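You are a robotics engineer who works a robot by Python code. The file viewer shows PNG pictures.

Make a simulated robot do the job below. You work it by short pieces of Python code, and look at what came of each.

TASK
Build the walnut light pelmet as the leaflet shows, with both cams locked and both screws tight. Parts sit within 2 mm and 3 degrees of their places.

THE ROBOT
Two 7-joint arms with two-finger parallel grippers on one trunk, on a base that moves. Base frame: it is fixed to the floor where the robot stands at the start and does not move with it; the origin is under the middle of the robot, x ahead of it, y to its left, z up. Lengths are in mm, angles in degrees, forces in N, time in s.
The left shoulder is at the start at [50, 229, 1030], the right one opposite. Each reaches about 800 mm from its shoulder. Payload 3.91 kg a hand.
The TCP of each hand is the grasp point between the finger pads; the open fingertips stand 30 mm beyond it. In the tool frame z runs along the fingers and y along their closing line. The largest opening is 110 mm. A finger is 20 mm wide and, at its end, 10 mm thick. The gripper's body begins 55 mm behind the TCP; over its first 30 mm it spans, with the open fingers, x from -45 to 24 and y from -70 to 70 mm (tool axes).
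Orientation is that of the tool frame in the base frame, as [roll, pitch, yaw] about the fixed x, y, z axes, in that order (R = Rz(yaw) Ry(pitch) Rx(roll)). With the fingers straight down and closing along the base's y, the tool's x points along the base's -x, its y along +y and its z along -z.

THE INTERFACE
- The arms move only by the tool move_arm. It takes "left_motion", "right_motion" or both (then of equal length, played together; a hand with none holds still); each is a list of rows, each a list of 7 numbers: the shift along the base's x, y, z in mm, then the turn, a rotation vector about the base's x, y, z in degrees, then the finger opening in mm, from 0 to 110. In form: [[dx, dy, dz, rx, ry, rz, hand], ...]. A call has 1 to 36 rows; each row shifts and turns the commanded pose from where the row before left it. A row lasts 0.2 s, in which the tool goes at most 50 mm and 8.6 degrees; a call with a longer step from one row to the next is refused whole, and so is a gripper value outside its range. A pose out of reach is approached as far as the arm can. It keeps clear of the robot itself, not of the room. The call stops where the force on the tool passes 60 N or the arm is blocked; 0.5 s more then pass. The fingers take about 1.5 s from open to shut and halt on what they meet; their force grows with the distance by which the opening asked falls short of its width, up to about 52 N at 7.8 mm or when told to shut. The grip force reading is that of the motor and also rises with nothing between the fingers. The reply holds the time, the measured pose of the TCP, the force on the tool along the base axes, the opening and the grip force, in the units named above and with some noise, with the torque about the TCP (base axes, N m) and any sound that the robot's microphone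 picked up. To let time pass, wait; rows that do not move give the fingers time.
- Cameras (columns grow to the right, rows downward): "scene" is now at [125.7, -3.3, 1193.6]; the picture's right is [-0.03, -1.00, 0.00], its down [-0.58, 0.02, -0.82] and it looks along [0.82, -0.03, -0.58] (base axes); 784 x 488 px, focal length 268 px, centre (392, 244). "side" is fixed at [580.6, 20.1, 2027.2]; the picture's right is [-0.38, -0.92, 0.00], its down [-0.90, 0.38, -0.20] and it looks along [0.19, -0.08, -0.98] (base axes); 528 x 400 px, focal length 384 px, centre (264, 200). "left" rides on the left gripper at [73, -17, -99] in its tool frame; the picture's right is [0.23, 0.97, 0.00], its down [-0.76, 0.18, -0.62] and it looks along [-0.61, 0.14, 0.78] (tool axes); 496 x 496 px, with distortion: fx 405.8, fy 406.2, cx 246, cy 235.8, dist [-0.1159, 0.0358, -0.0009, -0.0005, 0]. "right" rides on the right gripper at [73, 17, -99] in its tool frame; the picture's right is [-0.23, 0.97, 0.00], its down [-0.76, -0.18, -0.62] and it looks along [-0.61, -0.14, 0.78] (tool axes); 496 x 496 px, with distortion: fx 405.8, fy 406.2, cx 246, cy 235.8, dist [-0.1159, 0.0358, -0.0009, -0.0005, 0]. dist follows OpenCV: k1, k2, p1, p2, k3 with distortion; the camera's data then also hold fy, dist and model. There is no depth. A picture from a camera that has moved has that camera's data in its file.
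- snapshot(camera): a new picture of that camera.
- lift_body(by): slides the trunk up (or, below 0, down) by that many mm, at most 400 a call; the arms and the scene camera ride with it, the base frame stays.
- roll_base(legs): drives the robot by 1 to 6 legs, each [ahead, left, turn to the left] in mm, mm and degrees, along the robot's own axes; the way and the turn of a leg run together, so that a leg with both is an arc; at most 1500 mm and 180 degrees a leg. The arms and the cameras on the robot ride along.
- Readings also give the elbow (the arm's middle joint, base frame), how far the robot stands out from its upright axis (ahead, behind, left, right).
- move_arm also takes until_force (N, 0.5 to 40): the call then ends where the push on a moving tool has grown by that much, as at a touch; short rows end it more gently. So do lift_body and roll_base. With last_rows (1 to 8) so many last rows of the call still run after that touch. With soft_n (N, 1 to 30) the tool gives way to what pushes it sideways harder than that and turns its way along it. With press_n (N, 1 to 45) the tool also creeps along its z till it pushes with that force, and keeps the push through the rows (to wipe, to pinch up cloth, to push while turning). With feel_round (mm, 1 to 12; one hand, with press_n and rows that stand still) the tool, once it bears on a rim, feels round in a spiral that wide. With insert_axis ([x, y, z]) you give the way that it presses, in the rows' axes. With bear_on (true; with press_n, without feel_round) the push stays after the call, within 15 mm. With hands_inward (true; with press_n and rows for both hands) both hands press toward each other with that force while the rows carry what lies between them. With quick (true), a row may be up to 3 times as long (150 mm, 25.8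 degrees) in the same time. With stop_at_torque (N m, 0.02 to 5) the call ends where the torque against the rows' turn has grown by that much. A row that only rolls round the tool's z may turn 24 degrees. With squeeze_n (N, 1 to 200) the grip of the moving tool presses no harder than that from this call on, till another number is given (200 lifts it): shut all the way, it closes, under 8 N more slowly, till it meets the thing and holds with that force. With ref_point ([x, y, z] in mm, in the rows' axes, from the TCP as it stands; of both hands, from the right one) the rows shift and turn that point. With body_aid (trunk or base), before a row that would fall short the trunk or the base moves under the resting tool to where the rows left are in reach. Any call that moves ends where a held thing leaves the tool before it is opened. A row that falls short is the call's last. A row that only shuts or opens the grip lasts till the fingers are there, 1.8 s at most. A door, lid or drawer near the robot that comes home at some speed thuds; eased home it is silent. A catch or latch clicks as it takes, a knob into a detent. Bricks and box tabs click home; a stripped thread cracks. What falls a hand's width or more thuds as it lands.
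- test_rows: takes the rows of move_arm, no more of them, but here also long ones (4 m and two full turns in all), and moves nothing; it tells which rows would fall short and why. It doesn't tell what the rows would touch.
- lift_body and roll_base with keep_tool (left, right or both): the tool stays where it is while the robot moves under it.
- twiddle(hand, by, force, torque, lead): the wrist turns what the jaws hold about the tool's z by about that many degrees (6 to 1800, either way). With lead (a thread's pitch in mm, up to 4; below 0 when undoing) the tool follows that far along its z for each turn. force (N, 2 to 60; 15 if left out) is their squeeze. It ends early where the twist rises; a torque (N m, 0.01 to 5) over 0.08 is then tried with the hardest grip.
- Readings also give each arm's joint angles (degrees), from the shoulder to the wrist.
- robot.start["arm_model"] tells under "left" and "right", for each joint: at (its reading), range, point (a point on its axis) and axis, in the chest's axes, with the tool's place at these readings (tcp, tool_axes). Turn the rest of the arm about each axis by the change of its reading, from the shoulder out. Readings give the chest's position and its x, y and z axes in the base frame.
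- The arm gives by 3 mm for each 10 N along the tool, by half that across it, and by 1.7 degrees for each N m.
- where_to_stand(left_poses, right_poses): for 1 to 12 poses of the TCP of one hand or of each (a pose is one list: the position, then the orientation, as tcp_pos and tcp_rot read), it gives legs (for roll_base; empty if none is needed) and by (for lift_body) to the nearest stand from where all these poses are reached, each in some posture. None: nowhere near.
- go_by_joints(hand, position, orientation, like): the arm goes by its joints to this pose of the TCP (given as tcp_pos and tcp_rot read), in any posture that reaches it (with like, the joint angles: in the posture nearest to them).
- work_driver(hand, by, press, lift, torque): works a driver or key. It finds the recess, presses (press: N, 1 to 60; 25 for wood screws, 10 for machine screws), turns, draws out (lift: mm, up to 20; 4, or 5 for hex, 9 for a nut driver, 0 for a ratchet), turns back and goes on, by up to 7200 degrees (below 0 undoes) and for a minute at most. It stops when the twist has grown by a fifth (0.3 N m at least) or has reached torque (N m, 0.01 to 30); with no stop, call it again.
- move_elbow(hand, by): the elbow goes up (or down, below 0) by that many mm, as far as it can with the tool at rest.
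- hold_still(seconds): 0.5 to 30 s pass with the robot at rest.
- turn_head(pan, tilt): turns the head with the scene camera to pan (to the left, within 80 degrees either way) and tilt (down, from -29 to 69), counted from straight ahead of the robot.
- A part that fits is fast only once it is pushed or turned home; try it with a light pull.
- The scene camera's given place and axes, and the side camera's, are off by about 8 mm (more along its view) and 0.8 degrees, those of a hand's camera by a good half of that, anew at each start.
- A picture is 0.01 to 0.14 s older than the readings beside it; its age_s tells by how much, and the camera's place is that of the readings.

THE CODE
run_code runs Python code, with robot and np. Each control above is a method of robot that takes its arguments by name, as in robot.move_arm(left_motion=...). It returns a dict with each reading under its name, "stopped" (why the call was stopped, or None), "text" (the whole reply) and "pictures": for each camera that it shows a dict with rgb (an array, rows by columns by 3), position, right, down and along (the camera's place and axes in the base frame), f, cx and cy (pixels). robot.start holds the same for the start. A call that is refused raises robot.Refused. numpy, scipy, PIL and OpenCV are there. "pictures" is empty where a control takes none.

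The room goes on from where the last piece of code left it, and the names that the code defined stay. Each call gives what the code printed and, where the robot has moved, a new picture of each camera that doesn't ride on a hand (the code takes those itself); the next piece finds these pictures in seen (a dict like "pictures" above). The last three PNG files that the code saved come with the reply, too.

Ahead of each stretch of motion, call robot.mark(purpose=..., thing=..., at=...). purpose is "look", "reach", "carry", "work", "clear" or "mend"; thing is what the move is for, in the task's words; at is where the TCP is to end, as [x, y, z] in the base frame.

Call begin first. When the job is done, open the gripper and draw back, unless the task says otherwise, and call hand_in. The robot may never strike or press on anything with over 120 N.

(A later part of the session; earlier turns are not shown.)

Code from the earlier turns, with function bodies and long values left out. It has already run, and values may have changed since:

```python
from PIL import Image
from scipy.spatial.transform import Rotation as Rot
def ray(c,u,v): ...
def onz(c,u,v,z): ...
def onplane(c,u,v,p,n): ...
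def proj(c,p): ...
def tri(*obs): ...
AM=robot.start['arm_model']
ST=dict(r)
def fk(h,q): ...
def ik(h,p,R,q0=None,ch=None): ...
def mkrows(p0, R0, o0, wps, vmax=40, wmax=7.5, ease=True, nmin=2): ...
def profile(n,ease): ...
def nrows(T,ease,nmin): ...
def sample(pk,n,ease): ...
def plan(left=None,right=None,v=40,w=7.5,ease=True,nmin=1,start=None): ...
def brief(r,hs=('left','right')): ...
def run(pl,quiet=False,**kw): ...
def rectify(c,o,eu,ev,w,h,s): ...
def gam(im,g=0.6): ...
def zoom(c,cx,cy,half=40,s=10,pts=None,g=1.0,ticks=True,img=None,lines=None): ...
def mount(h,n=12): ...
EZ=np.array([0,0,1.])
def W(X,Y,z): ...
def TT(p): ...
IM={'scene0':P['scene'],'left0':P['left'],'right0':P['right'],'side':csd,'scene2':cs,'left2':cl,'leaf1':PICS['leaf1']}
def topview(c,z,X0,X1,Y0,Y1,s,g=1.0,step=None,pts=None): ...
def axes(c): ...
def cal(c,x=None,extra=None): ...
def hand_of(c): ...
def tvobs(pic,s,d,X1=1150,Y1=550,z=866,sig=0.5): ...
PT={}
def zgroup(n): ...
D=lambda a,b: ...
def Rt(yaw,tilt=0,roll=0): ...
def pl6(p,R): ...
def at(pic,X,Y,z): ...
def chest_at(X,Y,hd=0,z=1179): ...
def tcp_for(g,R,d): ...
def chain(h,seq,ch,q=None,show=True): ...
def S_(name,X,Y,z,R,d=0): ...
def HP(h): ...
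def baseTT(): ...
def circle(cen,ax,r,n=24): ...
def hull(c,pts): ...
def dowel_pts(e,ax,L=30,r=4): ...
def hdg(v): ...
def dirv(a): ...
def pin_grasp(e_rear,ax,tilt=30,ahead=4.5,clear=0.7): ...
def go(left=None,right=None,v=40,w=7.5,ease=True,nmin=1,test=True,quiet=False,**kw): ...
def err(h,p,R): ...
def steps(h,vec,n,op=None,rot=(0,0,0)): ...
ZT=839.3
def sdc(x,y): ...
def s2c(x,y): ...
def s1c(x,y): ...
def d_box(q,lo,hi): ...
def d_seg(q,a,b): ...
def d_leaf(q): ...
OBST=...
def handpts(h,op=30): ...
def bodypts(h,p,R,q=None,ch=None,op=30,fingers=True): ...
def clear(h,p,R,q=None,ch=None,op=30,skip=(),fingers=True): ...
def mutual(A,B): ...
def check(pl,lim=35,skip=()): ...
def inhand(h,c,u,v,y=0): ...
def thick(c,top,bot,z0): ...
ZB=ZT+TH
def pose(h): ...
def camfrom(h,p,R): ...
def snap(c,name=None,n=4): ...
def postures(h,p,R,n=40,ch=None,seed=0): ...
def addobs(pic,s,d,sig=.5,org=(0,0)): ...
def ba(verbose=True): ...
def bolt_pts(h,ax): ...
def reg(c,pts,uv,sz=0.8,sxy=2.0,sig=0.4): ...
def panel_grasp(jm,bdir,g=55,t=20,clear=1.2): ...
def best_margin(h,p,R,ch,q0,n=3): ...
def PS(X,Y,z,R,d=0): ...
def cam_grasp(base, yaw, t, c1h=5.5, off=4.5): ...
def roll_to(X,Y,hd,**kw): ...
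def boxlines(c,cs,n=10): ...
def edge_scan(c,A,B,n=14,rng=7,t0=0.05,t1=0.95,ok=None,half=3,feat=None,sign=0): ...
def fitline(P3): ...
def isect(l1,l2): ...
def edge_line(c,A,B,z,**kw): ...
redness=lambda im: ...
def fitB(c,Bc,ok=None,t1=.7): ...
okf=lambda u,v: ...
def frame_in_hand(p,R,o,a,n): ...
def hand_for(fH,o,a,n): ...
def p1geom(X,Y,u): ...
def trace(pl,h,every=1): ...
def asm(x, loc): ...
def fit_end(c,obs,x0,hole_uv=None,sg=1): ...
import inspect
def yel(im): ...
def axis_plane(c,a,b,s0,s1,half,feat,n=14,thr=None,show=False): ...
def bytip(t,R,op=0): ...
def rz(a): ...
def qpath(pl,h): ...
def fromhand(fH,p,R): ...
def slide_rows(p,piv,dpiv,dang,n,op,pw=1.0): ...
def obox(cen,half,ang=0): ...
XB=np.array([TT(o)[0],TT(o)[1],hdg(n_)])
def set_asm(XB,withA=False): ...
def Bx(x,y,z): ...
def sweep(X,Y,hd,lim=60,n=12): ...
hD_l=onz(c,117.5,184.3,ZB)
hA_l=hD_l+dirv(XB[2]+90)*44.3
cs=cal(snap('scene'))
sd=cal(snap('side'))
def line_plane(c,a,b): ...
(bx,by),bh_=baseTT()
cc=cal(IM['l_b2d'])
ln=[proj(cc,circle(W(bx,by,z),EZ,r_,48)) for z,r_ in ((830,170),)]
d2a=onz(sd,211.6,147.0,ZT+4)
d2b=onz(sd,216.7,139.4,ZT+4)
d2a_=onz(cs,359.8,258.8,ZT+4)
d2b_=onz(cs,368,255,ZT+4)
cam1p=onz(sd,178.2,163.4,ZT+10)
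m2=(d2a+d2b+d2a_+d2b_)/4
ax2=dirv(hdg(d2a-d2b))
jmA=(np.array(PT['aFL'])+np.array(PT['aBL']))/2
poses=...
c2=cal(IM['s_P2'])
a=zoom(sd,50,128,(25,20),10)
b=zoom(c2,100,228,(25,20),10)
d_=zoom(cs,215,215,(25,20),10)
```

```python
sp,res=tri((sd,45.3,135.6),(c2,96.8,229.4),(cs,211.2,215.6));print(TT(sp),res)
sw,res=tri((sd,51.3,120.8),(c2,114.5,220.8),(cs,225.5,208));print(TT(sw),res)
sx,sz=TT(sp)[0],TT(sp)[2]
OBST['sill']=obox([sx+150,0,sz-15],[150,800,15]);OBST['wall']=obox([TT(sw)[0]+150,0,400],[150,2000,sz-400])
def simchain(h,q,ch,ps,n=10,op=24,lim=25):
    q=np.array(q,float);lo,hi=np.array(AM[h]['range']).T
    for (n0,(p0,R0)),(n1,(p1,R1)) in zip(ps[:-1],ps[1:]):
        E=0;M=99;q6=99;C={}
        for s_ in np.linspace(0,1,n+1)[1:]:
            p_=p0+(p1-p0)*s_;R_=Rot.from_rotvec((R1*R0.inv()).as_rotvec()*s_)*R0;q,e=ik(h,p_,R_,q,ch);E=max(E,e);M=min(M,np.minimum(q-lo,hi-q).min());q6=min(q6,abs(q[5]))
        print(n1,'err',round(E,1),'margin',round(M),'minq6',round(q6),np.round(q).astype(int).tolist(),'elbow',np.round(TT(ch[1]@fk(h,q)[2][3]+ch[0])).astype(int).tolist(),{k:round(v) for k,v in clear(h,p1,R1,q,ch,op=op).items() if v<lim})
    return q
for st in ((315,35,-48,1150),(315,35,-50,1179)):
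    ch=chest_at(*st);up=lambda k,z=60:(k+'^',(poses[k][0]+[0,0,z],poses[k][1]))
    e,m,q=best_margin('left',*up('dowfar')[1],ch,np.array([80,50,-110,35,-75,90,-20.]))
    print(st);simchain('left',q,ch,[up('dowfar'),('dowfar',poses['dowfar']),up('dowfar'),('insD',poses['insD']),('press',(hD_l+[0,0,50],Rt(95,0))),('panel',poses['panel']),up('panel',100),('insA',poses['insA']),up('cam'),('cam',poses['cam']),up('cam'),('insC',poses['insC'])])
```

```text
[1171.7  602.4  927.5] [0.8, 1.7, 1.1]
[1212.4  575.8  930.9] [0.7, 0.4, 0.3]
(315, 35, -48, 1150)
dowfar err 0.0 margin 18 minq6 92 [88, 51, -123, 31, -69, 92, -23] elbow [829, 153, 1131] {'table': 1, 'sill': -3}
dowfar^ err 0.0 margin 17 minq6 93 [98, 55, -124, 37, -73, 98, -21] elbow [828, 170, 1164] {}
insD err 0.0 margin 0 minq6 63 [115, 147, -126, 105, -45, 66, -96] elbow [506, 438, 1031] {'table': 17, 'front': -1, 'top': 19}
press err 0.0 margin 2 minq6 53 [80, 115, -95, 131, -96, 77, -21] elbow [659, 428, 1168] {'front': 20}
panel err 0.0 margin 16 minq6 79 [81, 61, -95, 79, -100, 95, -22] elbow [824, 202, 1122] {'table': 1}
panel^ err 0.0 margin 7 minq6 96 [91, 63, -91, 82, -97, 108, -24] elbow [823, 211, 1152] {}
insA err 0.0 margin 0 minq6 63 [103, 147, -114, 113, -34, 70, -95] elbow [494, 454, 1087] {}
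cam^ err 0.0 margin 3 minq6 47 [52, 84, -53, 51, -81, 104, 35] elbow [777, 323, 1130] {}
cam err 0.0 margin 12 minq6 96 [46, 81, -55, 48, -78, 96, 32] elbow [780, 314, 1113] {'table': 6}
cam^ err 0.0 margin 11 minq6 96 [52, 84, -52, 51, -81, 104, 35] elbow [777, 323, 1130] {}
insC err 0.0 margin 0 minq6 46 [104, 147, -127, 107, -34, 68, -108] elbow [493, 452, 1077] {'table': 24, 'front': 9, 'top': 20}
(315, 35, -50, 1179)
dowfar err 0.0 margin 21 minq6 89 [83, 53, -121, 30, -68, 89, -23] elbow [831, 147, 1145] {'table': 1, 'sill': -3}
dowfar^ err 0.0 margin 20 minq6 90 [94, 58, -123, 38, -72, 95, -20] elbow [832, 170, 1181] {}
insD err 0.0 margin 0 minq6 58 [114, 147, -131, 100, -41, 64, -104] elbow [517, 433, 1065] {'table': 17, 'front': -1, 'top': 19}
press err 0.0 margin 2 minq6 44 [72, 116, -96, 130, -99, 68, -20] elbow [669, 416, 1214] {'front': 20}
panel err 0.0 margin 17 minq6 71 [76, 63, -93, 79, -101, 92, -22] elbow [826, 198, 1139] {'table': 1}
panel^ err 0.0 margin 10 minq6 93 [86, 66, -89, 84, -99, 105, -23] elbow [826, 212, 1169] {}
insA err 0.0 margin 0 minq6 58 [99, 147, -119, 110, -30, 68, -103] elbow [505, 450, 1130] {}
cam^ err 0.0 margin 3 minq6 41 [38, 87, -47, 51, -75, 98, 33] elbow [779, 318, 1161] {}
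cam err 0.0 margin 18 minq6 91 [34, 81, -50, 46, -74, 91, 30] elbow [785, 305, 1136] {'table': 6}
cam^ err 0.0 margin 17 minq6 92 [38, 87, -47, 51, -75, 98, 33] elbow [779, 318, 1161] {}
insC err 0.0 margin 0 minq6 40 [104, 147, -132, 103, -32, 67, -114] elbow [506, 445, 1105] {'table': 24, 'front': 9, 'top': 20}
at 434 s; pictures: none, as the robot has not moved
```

```python
cc=cal(IM['l_b2d'])
o_,d_=ray(sd,246.5,332.5)
P=np.array([o_+d_*(z-o_[2])/d_[2] for z in (830,700,600,500,400,300,200)]);print(np.round(TT(P)-[bx,by,0]).tolist())
uv=proj(cc,P);print(np.round(uv).tolist())
Image.fromarray(zoom(cc,400,260,(96,100),5,pts=uv,g=.7)).save('a.png')
cE=cal(IM['l_b2a']);Image.fromarray(zoom(cE,130,190,(130,130),4,g=.7)).save('b.png')
```

```text
[[151.0, 113.0, 830.0], [137.0, 123.0, 700.0], [126.0, 130.0, 600.0], [115.0, 137.0, 500.0], [105.0, 144.0, 400.0], [94.0, 151.0, 300.0], [83.0, 158.0, 200.0]]
[[411.0, 361.0], [348.0, 402.0], [320.0, 420.0], [300.0, 432.0], [285.0, 441.0], [274.0, 448.0], [265.0, 453.0]]
zoom origin 304 160 scale 5
zoom origin 0 60 scale 4
at 434 s; pictures: a.png, b.png
```

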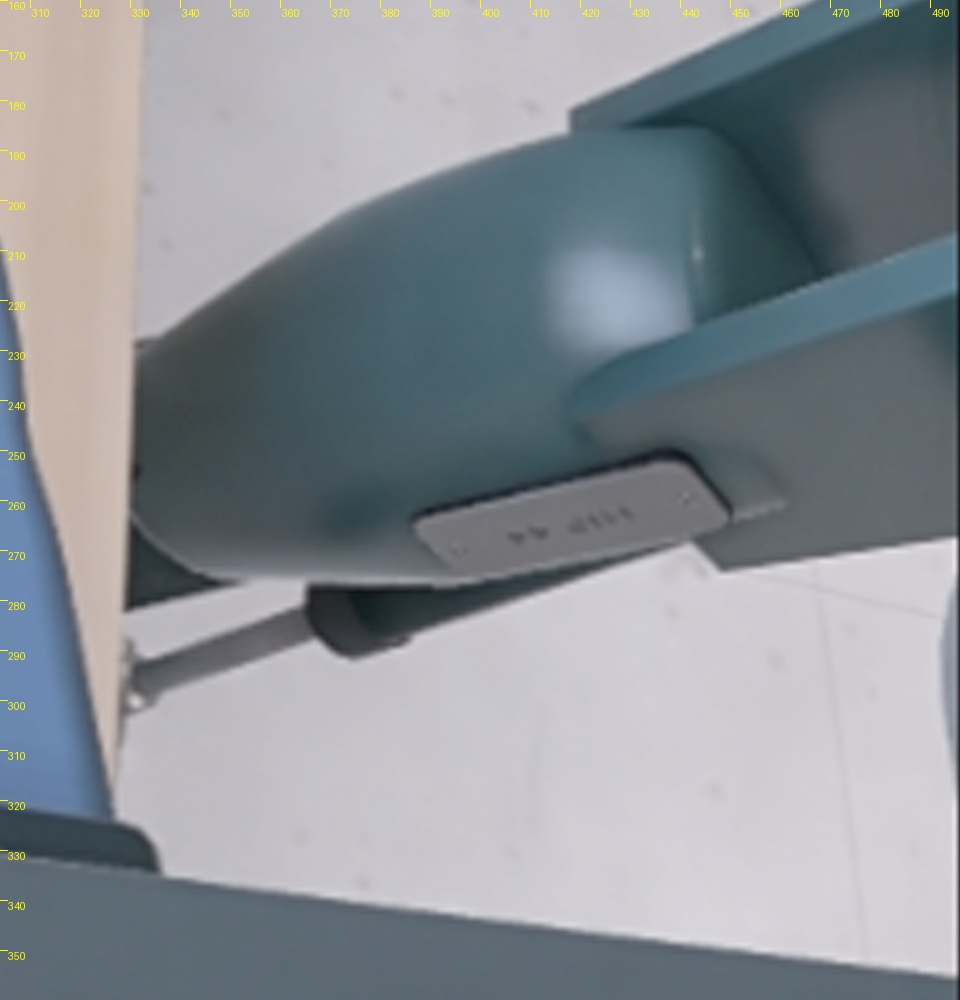

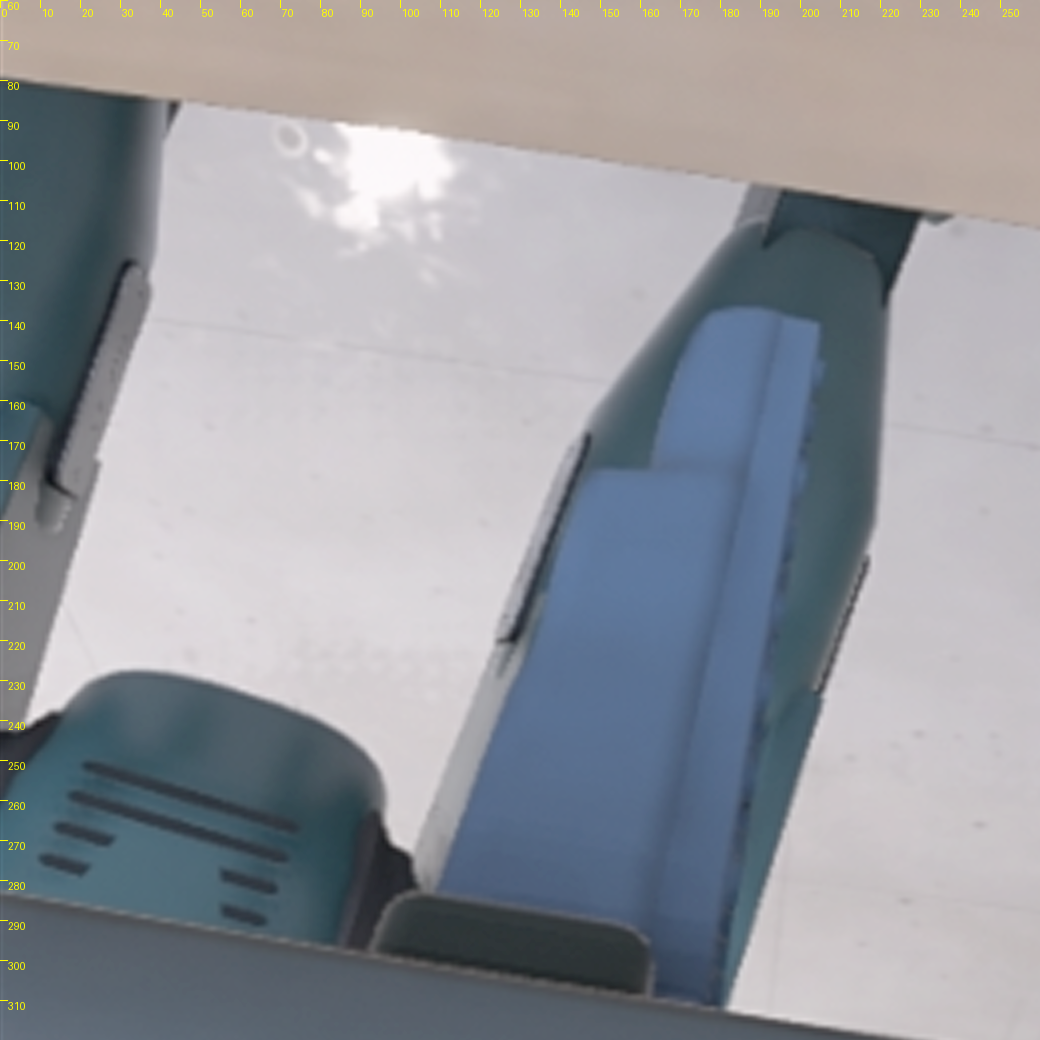

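```python
o_,d_=ray(sd,315,311.5)
P=np.array([o_+d_*(z-o_[2])/d_[2] for z in (830,700,600,500,400,300,200)]);print(np.round(TT(P)-[bx,by,0]).tolist())
print(np.round(proj(cc,P)).tolist())
for uv in ((330,250),(440,215),(496,180),(418,240)):
    print(uv,[np.round(TT(onplane(cc,*uv,W(0,by-y,0),W(0,1,0)))-[bx,by,0]).tolist() for y in (130,180)])
```

```text
[[153.0, -100.0, 830.0], [139.0, -114.0, 700.0], [129.0, -125.0, 600.0], [118.0, -136.0, 500.0], [108.0, -147.0, 400.0], [97.0, -157.0, 300.0], [87.0, -168.0, 200.0]]
[[396.0, 135.0], [352.0, 201.0], [329.0, 234.0], [312.0, 259.0], [299.0, 277.0], [289.0, 292.0], [281.0, 304.0]]
(330, 250) [[107.0, -130.0, 550.0], [75.0, -180.0, 468.0]]
(440, 215) [[13.0, -130.0, 701.0], [-32.0, -180.0, 642.0]]
(496, 180) [[-2.0, -130.0, 786.0], [-51.0, -180.0, 741.0]]
(418, 240) [[5.0, -130.0, 635.0], [-43.0, -180.0, 566.0]]
at 434 s; pictures: none, as the robot has not moved
```

```python
poses['insD']=(hD_l+dirv(120)*27+[0,0,30],Rt(120,-60))
for st in ((342,70,-34,1179),(342,90,-34,1179),(342,90,-38,1179)):
    ch=chest_at(*st);up=lambda k,z=60:(k+'^',(poses[k][0]+[0,0,z],poses[k][1]))
    e,m,q=best_margin('left',*up('downear')[1],ch,np.array([50,50,-50,75,-100,60,150.]));print(st,e,m,np.round(q))
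    simchain('left',q,ch,[up('downear'),('downear',poses['downear']),up('downear'),('mid',(W(900,170,950),Rt(215,-5))),('insD',poses['insD']),('press',(hD_l+[0,0,50],Rt(120,0))),('panel',poses['panel']),up('panel',100),('insA',poses['insA']),up('cam'),('cam',poses['cam']),up('cam'),('insC',poses['insC'])])
```

```text
(342, 70, -34, 1179) 0.008933139217557316 14.649682347495656 [  28.   30.   13.   88. -144.   95.  157.]
downear err 0.0 margin 15 minq6 86 [23, 28, 13, 84, -145, 86, 154] elbow [697, 285, 936] {'table': 1, 'top': 21}
downear^ err 0.0 margin 15 minq6 87 [28, 30, 13, 88, -144, 95, 157] elbow [717, 284, 952] {}
mid err 0.0 margin 0 minq6 98 [24, 55, -12, 110, -122, 115, 92] elbow [729, 388, 1022] {}
insD err 0.0 margin 0 minq6 21 [-61, 41, 33, 129, -88, 27, -50] elbow [473, 513, 1053] {'table': 24, 'front': 6}
press err 0.0 margin 6 minq6 32 [-51, 102, 30, 127, -97, 68, 20] elbow [736, 444, 1212] {'front': 20}
panel err 75.9 margin 0 minq6 60 [-66, 147, 33, 86, -70, 64, -20] elbow [808, 225, 1272] {'table': 1}
panel^ err 70.9 margin 0 minq6 65 [-66, 147, 46, 78, -70, 81, -22] elbow [807, 222, 1275] {}
insA err 0.0 margin 0 minq6 52 [-52, 44, 45, 119, -53, 64, -80] elbow [506, 509, 1038] {}
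cam^ err 0.0 margin 0 minq6 50 [-66, 132, 12, 52, -24, 78, 27] elbow [805, 310, 1246] {}
cam err 25.4 margin 0 minq6 65 [-66, 136, 0, 60, -12, 65, 22] elbow [807, 293, 1251] {'table': 6}
cam^ err 22.3 margin 0 minq6 66 [-65, 138, 0, 52, -11, 77, 21] elbow [808, 285, 1257] {}
insC err 0.0 margin 14 minq6 21 [60, 103, -117, 112, 14, 45, -149] elbow [639, 514, 1198] {'table': 24, 'front': 9, 'top': 20}
(342, 90, -34, 1179) 0.01026881828546631 13.091806106565457 [  29.   28.   11.   88. -146.   94.  159.]
downear err 0.0 margin 13 minq6 86 [25, 26, 11, 84, -147, 86, 156] elbow [700, 294, 936] {'table': 1, 'top': 18}
downear^ err 0.0 margin 13 minq6 87 [29, 28, 11, 88, -146, 94, 159] elbow [720, 293, 952] {}
mid err 0.0 margin 0 minq6 97 [29, 53, -17, 109, -122, 115, 94] elbow [739, 395, 1023] {}
insD err 0.0 margin 0 minq6 14 [-66, 52, 30, 131, -97, 14, -36] elbow [521, 549, 1089] {'table': 24, 'front': 6}
press err 0.0 margin 4 minq6 25 [-54, 108, 32, 126, -96, 65, 24] elbow [754, 441, 1227] {'front': 20}
panel err 88.4 margin 0 minq6 59 [-66, 147, 35, 86, -70, 64, -18] elbow [808, 244, 1272] {'table': 1}
panel^ err 83.6 margin 0 minq6 65 [-66, 147, 47, 79, -71, 81, -21] elbow [807, 242, 1276] {}
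insA err 6.0 margin 0 minq6 47 [-53, 47, 42, 121, -52, 58, -80] elbow [519, 532, 1046] {}
cam^ err 0.0 margin 0 minq6 46 [-66, 136, 9, 53, -19, 77, 27] elbow [808, 311, 1252] {}
cam err 26.8 margin 0 minq6 64 [-66, 138, 0, 61, -11, 64, 23] elbow [809, 302, 1254] {'table': 6}
cam^ err 23.7 margin 0 minq6 66 [-66, 140, 0, 53, -9, 76, 23] elbow [809, 293, 1259] {}
insC err 0.0 margin 12 minq6 19 [56, 101, -113, 114, 17, 41, -151] elbow [650, 529, 1196] {'table': 24, 'front': 9, 'top': 20}
(342, 90, -38, 1179) 0.010165473953833121 13.266667581310116 [  25.   30.   17.   91. -145.   96.  159.]
downear err 0.0 margin 14 minq6 87 [20, 28, 17, 87, -146, 87, 155] elbow [701, 290, 930] {'table': 1, 'top': 14}
downear^ err 0.0 margin 13 minq6 88 [25, 30, 17, 91, -145, 96, 159] elbow [722, 289, 946] {}
mid err 0.0 margin 0 minq6 99 [19, 57, -7, 112, -121, 115, 95] elbow [741, 396, 1023] {}
insD err 0.0 margin 0 minq6 23 [-64, 38, 34, 131, -91, 24, -47] elbow [483, 523, 1059] {'table': 24, 'front': 6}
press err 0.0 margin 4 minq6 32 [-49, 97, 29, 129, -99, 71, 23] elbow [748, 452, 1197] {'front': 20}
panel err 64.8 margin 0 minq6 59 [-66, 147, 31, 84, -67, 63, -19] elbow [818, 212, 1271] {'table': 1}
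panel^ err 59.6 margin 0 minq6 65 [-66, 147, 43, 76, -68, 82, -22] elbow [816, 210, 1275] {}
insA err 0.0 margin 1 minq6 55 [-52, 37, 48, 122, -57, 65, -77] elbow [505, 507, 1022] {}
cam^ err 0.0 margin 0 minq6 52 [-66, 119, 30, 57, -44, 81, 37] elbow [807, 355, 1228] {}
cam err 14.2 margin 0 minq6 66 [-66, 132, 0, 60, -13, 66, 23] elbow [820, 299, 1245] {'table': 6}
cam^ err 11.1 margin 0 minq6 67 [-60, 133, -2, 57, -14, 74, 24] elbow [814, 298, 1267] {}
insC err 0.0 margin 10 minq6 19 [85, 113, -137, 115, 0, 42, -138] elbow [617, 536, 1174] {'table': 24, 'front': 9, 'top': 20}
at 434 s; pictures: none, as the robot has not moved
```

```python
cL=cal(IM['l_b2l']);hD_l=onz(cL,158.2,189.6,ZB);hA_l=hD_l+dirv(XB[2]+90)*44.3;print(TT(hD_l),TT(hA_l))
OBST['bolt']=obox(TT(hA_l)+[0,0,13.5],[3.5,3.5,13.5]);OBST['pA']=obox([956,0,ZT+9],[53.5,70.75,9],.5)
pR,RR=pose('right');pL,RL=pose('left')
wpR=[(pR+[0,0,40],RR,0),bytip(W(660,20,950),Rt(235,-6)*rz(120)),bytip(Bx(335,-200,950),Rt(232,-14)*rz(135))]
wpL=[(pL+W(0,10,20),RL,70),(pL+W(0,70,65),Rt(100,-55),60),(Bx(450,440,965),Rt(155,10),26)]
pl=plan(left=wpL,right=wpR,v=42,w=8);check(pl,40);print(qpath(pl,'left'),qpath(pl,'right'));tt=robot.test_rows(**pl)['text'];print(tt)
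```

```text
[802.2 174.  857.3] [757.9 174.1 857.3]
16 rows; near: {('left', 'table'): (23, 1), ('left', 'front'): (12, 1), ('left', 'top'): (21, 1), ('left', 'bolt'): (14, 1)} end q {'left': [97, 65, -105, 85, -87, 92, -5], 'right': [102, 76, -79, 137, -74, 89, 147]}
{'err': np.float64(0.0), 'minq6': 48, 'maxstep': 11, 'margin': 23, 'end': [97, 65, -105, 85, -87, 92, -5]} {'err': np.float64(0.0), 'minq6': 89, 'maxstep': 10, 'margin': 7, 'end': [102, 76, -79, 137, -74, 89, 147]}
every row is in reach
at 434 s; pictures: scene, side
```

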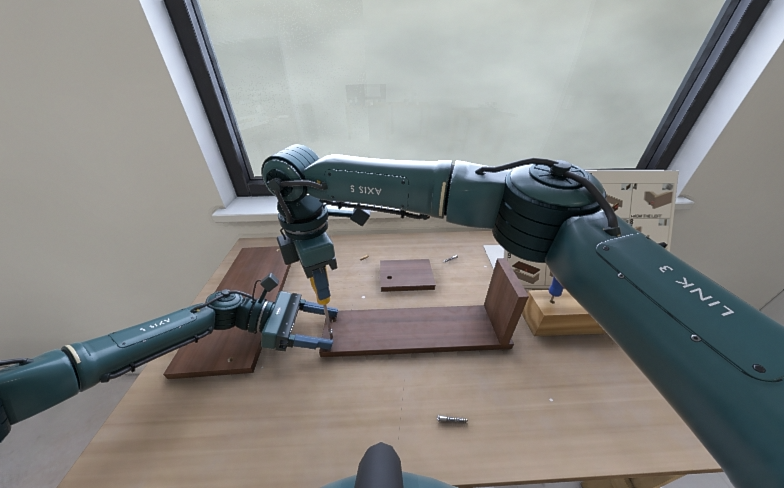

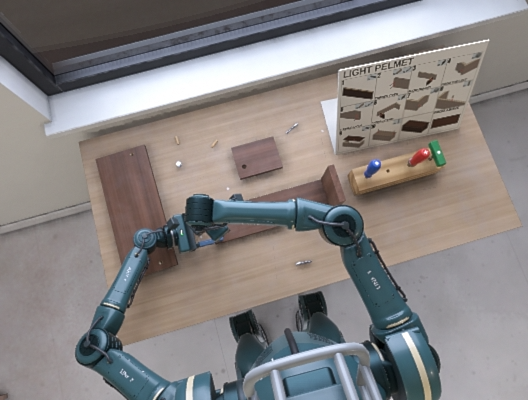

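```python
wpR=[(pR+[0,0,40],RR,0),bytip(W(670,20,950),Rt(235,-6)*rz(120)),bytip(Bx(365,-240,950),Rt(232,-14)*rz(125))]
wpL=[(pL+W(0,10,26),RL,70),(pL+W(0,70,70),Rt(100,-55),60),(Bx(450,440,968),Rt(155,10),26)]
pl=plan(left=wpL,right=wpR,v=42,w=8);check(pl,30);tt=robot.test_rows(**pl)['text'];print(tt)
pgd,Rgd=pin_grasp(m2-dirv(122)*15,dirv(122),20)
if 'short' not in tt:
    robot.mark(purpose="clear",thing="second cam bolt",at=[float(x) for x in wpL[-1][0]])
    r=run(pl)
    robot.mark(purpose="reach",thing="second dowel",at=[float(x) for x in pgd])
    if sweep(340,-5,-40)>30: r=roll_to(340,-5,-40)
    c=cal(snap('left','l_d2a'));Image.fromarray(zoom(c,248,248,248,2,pts=proj(c,[d2a,d2b,cam1p]))).save('a.png');print(TT(pose('left')[0]))
```

```text
16 rows; near: {('left', 'table'): (24, 1), ('left', 'front'): (12, 1), ('left', 'top'): (21, 1), ('left', 'bolt'): (14, 1)} end q {'left': [97, 65, -104, 85, -87, 93, -5], 'right': [100, 79, -80, 130, -75, 90, 126]}
every row is in reach
t=438.0 stopped=None
 left: p=[798.4, 408.3, 956.2] r=[-179.9, 11.8, -31.5] F=[-0.3, 0.0, 0.0] T=[0.0, -0.02, 0.01] open=25.8 grip=0.1 q=[98.0, 64.1, -108.0, 85.1, -86.8, 91.4, -5.0]
 right: p=[612.1, -283.5, 1089.9] r=[-168.3, 8.2, -78.7] F=[0.2, -0.1, -0.3] T=[0.02, 0.0, 0.04] open=26.4 grip=51.8 q=[97.9, 79.4, -77.4, 130.1, -75.6, 90.2, 125.8]
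 >> left joints allow a turn about the tool's z of: [160.0, -170.0] | right joints allow a turn about the tool's z of: [40.0, -290.0]
sweep {}
t=444.1 stopped=stopped in leg 1: the robot was blocked (the scanner: something stands in the base's way); the commanded pose is now the measured one
 left: p=[949.0, 89.0, 955.3] r=[-179.8, 11.8, -59.1] F=[0.8, 0.2, -0.6] T=[0.0, 0.03, -0.03] open=25.8 grip=0.1 q=[98.0, 64.1, -108.0, 85.1, -86.8, 91.4, -5.0]
 right: p=[462.4, -438.7, 1090.8] r=[-168.3, 8.2, -106.3] F=[0.2, 0.3, -1.9] T=[-0.02, -0.01, 0.01] open=26.4 grip=52.2 q=[97.9, 79.4, -77.3, 130.0, -75.5, 90.3, 125.6]
 >> stops so far: 1 | stopped in leg 1: the robot was blocked (the scanner: something stands in the base's way); the commanded pose is now the measured one
base (array([333. ,  20.1]), -27.799999999999997)
zoom origin 0 0 scale 2
[933.  196.2 955.4]
at 444 s; pictures: scene, side, a.png
```

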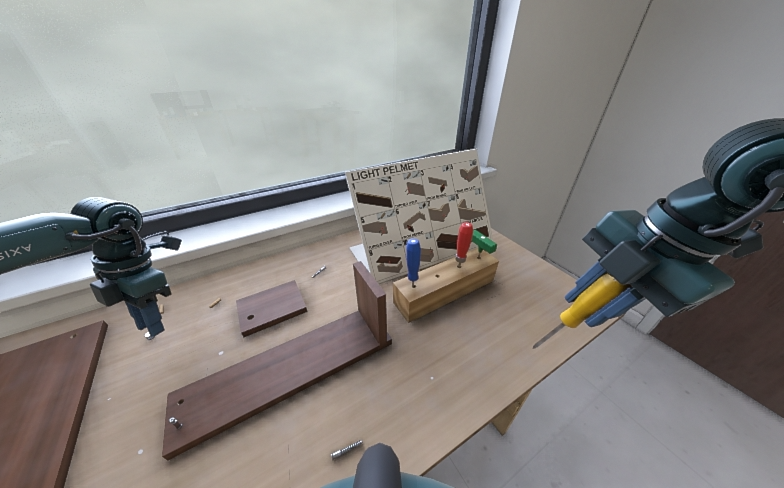

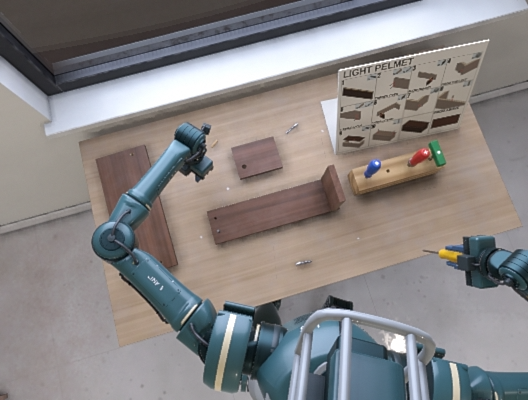

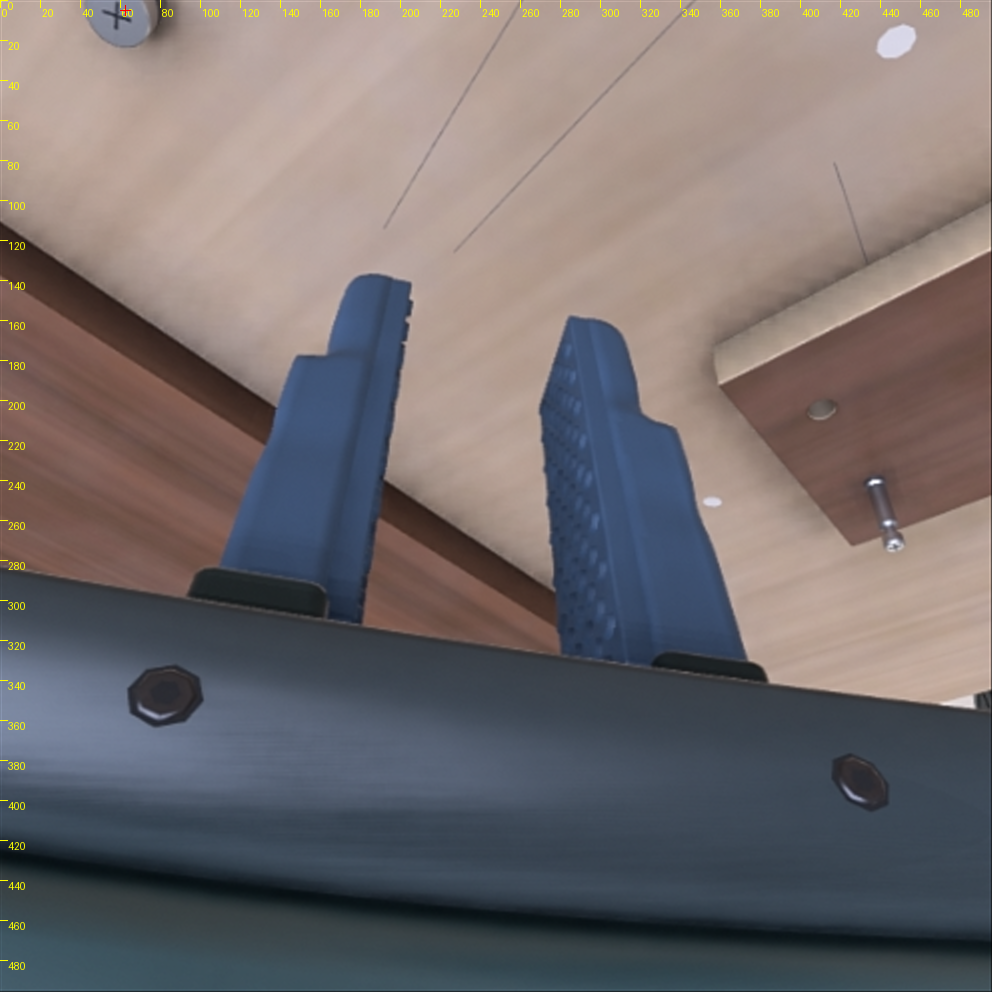

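```python
print(ST['stands out'])
cs=cal(snap('scene','s_D'));u_,v_=proj(cs,m2);Image.fromarray(zoom(cs,u_,v_,16,22,pts=proj(cs,[d2a,d2b]))).save('a.png')
Image.fromarray(zoom(c,62,14,(26,18),16,g=.7)).save('b.png')
pL,RL=pose('left')
for yaw in (-53,-62):
    pgd,Rgd=pin_grasp(m2-dirv(yaw)*15,dirv(yaw),30)
    wpL=[(W(985,170,950),Rt(215,12),26),(pgd+[0,0,22],Rgd,26)]
    pl=plan(left=wpL,v=40,w=8.2);check(pl,30);print(qpath(pl,'left'),robot.test_rows(**pl)['text'])
```

```text
[569.0, 295.0, 561.0, 594.0]
zoom origin 199 286 scale 22
zoom origin 36 -4 scale 16
25 rows; near: {('left', 'table'): (23, 25)} end q {'left': [93, 62, -118, 74, -69, 38, 156]}
{'err': np.float64(0.0), 'minq6': 38, 'maxstep': 9, 'margin': 16, 'end': [93, 62, -118, 74, -69, 38, 156]} every row is in reach
24 rows; near: {('left', 'table'): (23, 24)} end q {'left': [86, 62, -108, 69, -64, 44, 141]}
{'err': np.float64(0.0), 'minq6': 44, 'maxstep': 8, 'margin': 24, 'end': [86, 62, -108, 69, -64, 44, 141]} every row is in reach
at 444 s; pictures: scene, side, a.png, b.png
```

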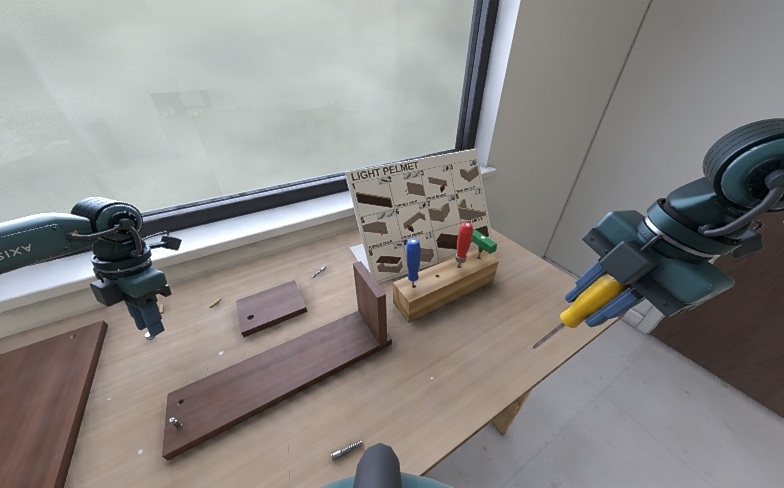

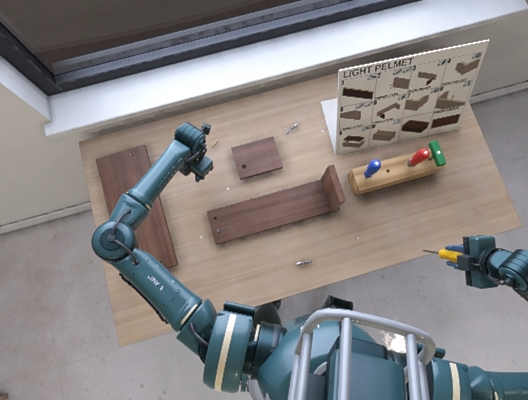

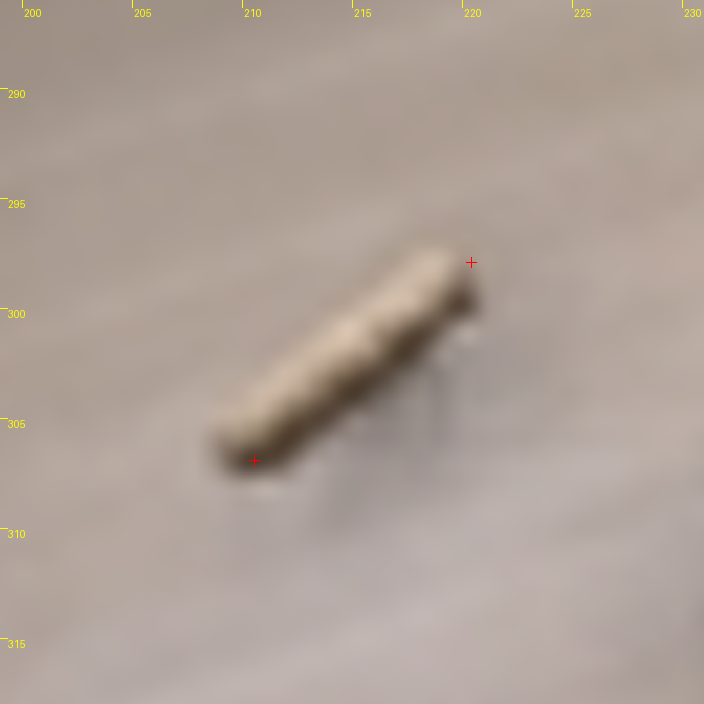

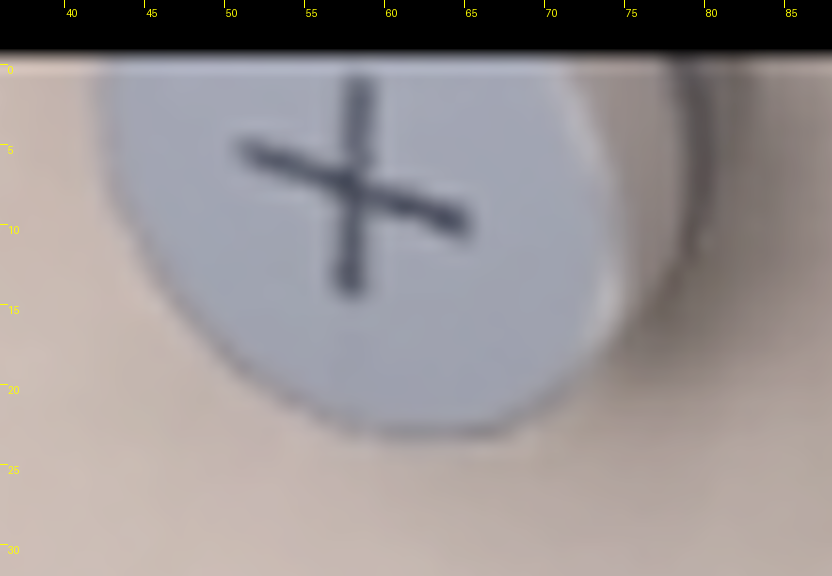

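```python
zc=ZT+12;cc0=onz(c,58.1,7.6,zc);print('cam1',TT(cc0),[round(hdg(onz(c,*uv,zc)-cc0)) for uv in ((58.6,.5),(57.7,14.5),(50.8,5),(65.2,10.2))])
cam1p=cc0
d2a=(onz(cs,209.7,306.5,ZT+4)+d2a)/2;d2b=(onz(cs,219.8,298.3,ZT+4)+d2b)/2;m2=(d2a+d2b)/2;yaw=hdg(d2b-d2a);print(TT(m2),yaw)
yaw=-52
pgd,Rgd=pin_grasp(m2-dirv(yaw)*15,dirv(yaw),30)
wpL=[(W(985,170,950),Rt(215,12),26),(pgd+[0,0,20],Rgd,26)]
pl=plan(left=wpL,v=40,w=8.2);tt=robot.test_rows(**pl)['text'];print(tt)
robot.mark(purpose="reach",thing="second dowel",at=[float(x) for x in pgd])
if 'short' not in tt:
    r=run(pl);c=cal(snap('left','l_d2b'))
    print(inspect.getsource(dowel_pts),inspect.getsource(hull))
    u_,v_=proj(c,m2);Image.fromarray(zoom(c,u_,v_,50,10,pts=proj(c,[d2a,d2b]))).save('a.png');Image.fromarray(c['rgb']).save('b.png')
```

```text
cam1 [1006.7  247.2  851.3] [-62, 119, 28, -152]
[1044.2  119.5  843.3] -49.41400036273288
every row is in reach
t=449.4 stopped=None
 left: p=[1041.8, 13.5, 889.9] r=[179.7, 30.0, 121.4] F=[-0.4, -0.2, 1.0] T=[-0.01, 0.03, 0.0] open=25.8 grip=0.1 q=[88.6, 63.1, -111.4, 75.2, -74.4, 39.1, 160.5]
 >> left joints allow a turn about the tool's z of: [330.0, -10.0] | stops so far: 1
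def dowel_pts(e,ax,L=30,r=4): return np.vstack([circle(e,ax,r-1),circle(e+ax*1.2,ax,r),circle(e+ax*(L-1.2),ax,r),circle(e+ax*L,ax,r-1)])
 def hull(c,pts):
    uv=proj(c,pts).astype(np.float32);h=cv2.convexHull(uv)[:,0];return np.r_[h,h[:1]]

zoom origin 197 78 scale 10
at 449 s; pictures: scene, side, a.png, b.png
```

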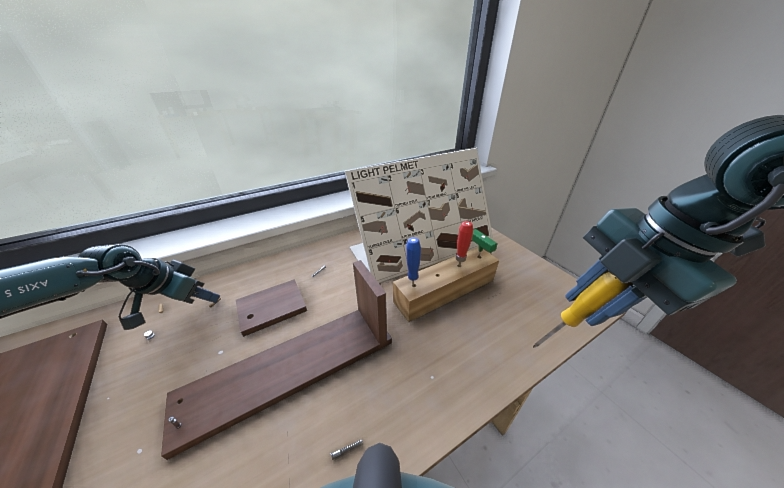

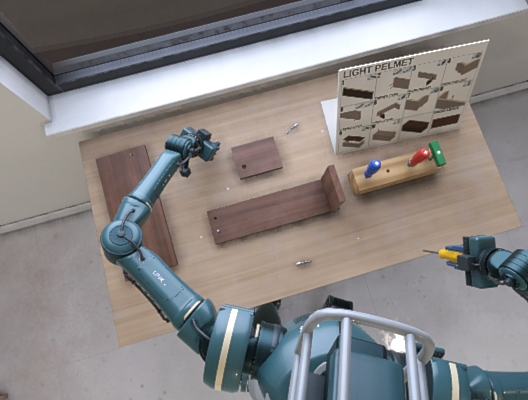

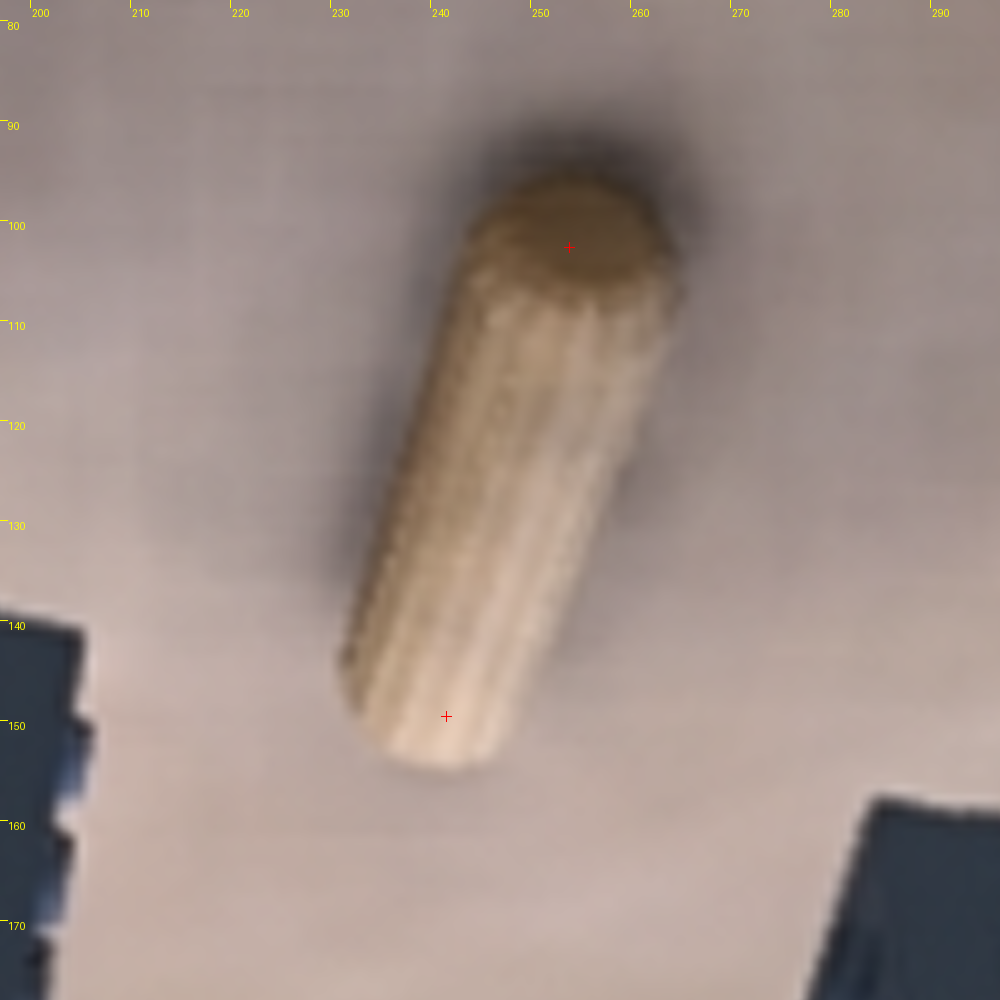

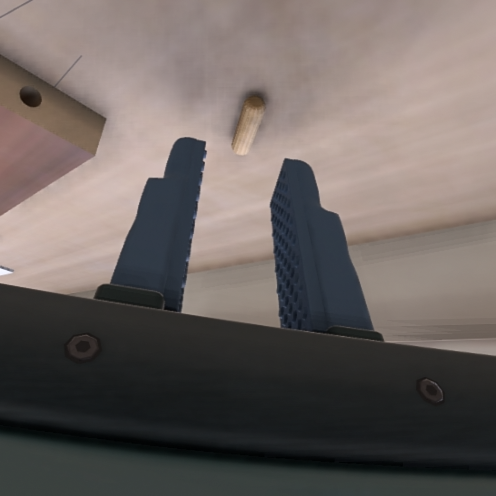

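```python
er=onz(c,254.6,101.3,ZT+4);ef=onz(c,241.0,149.0,ZT+4);dax=(ef-er)/np.linalg.norm(ef-er);print(TT(er),np.linalg.norm(ef-er),hdg(dax))
Image.fromarray(zoom(c,u_,v_,50,10,lines=[hull(c,dowel_pts(er,dax))])).save('b.png')
pgd,Rgd=pin_grasp(er,dax,30)
r=go(left=[(pgd+[0,0,3],Rgd,22)],v=10,nmin=3);err('left',pgd+[0,0,3],Rgd)
p,R=pose('left');d=pgd-p;d[2]=0
r=run({'left_motion':steps('left',d*.7+[0,0,-1.5],1,22)+steps('left',[0,0,-6],4,22)},until_force=3);err('left',pgd,Rgd)
```

```text
[1034.1  131.4  843.3] 30.000804252318943 -50.18554577346834
zoom origin 197 78 scale 10
t=450.4 stopped=None
 left: p=[1041.1, 16.2, 874.6] r=[-179.8, 30.2, 123.3] F=[-0.7, -0.2, 0.1] T=[0.03, -0.01, 0.02] open=21.7 grip=0.0 q=[86.6, 62.7, -111.8, 74.7, -74.6, 36.6, 162.0]
 >> left joints allow a turn about the tool's z of: [330.0, -10.0] | stops so far: 1
left err T [-0.22, 1.52, -0.02] rot [-0.23, 0.07, -0.17]
t=452.0 stopped=stopped in row 5 (left hand): the force on the tool changed by as much as was asked; the commanded pose now lies on the row's line, as far along as the tool got
 left: p=[1040.8, 14.2, 870.1] r=[-179.9, 30.2, 123.3] F=[0.0, 0.2, 1.1] T=[-0.03, -0.03, 0.01] open=21.7 grip=0.0 q=[86.2, 62.3, -111.7, 74.3, -74.6, 36.2, 162.0]
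 >> left joints allow a turn about the tool's z of: [330.0, -10.0] | stops so far: 1 | stopped in row 5 (left hand): the force on the tool changed by as much as was asked; the commanded pose now lies on the row's line, as far along as the tool got
left err T [-0.4, -0.71, -0.82] rot [-0.19, 0.02, -0.1]
at 452 s; pictures: scene, side, b.png
```

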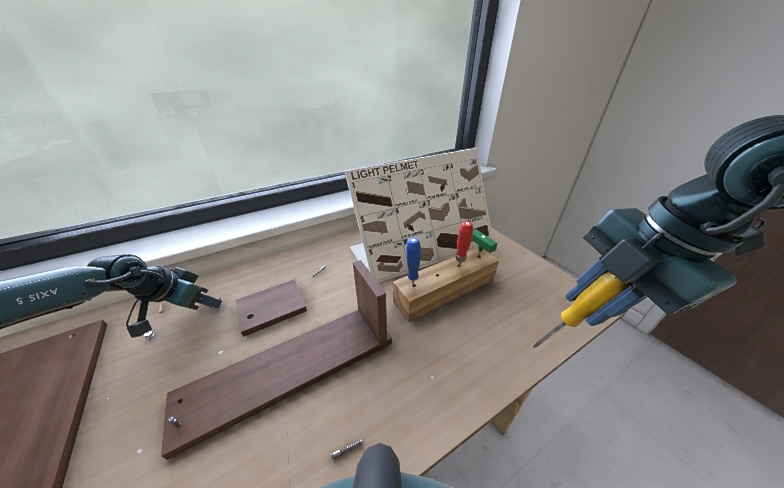

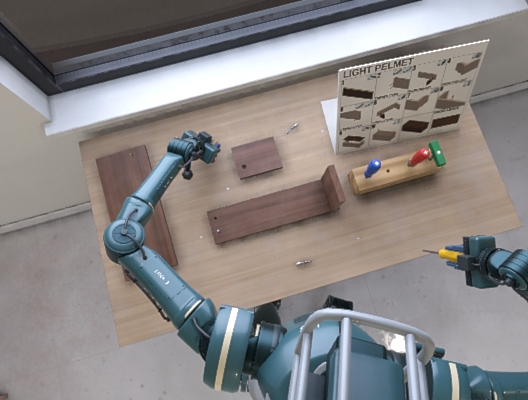

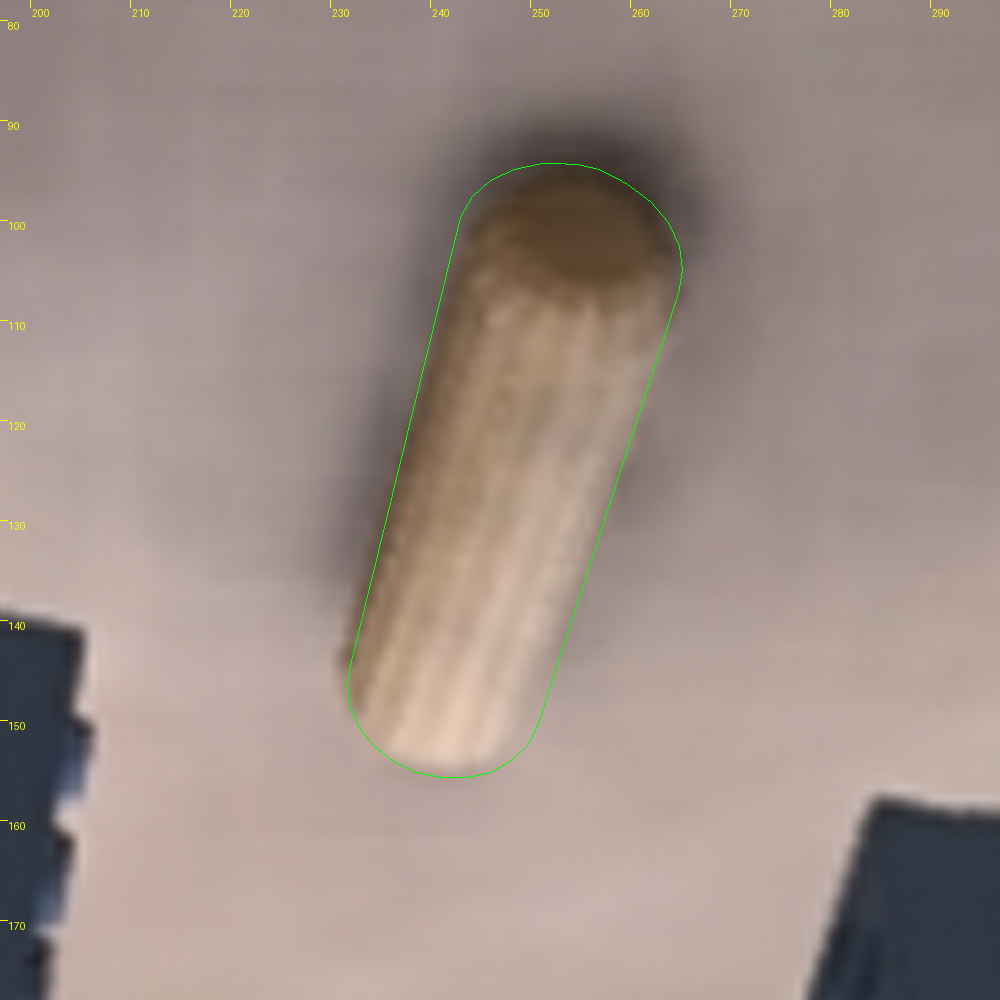

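```python
r=run({'left_motion':[[0,0,.5,0,0,0,22]]+steps('left',[0,0,0],2,0)},squeeze_n=40)
c=cal(snap('left','l_d2c'));p,R=pose('left');print('rear in hand',R.inv().apply(er-p),R.inv().apply(dax))
u_,v_=proj(c,er+dax*12);Image.fromarray(zoom(c,u_,v_,50,10,lines=[hull(c,dowel_pts(er,dax))],pts=proj(c,[er]))).save('a.png')
DAX=np.array([-np.cos(np.radians(30)),0,np.sin(np.radians(30))]);DTIP=R.inv().apply(er-p)+DAX*30;DTIP[1]=0;print(DTIP)
RLd=Rt(118,-60);pLh=hD_l+dirv(118)*45+[0,0,22]-RLd.apply(DTIP)
wpL=[(p+[0,0,30],R,0),(W(940,175,945),Rt(225,5),0),(W(830,235,935),Rt(150,-35),0),(pLh,RLd,0)]
pl=plan(left=wpL,v=40,w=8.2);check(pl,30);print(qpath(pl,'left'),robot.test_rows(**pl)['text'])
```

```text
t=453.0 stopped=None
 left: p=[1040.8, 14.2, 870.2] r=[-179.9, 30.2, 123.3] F=[-0.7, 0.3, 1.0] T=[-0.02, 0.0, -0.01] open=6.4 grip=46.9 q=[86.2, 62.3, -111.7, 74.3, -74.6, 36.2, 162.0]
 >> left joints allow a turn about the tool's z of: [330.0, -10.0] | stops so far: 1
rear in hand [12.2  0.8 24.1] [-0.9  0.   0.5]
zoom origin 193 119 scale 10
[-13.8   0.   39.1]
29 rows; near: {('left', 'table'): (12, 1)} end q {'left': [115, 137, -134, 123, -64, 40, -70]}
{'err': np.float64(0.0), 'minq6': 23, 'maxstep': 29, 'margin': 9, 'end': [115, 137, -134, 123, -64, 40, -70]} every row is in reach
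at 453 s; pictures: scene, side, a.png
```

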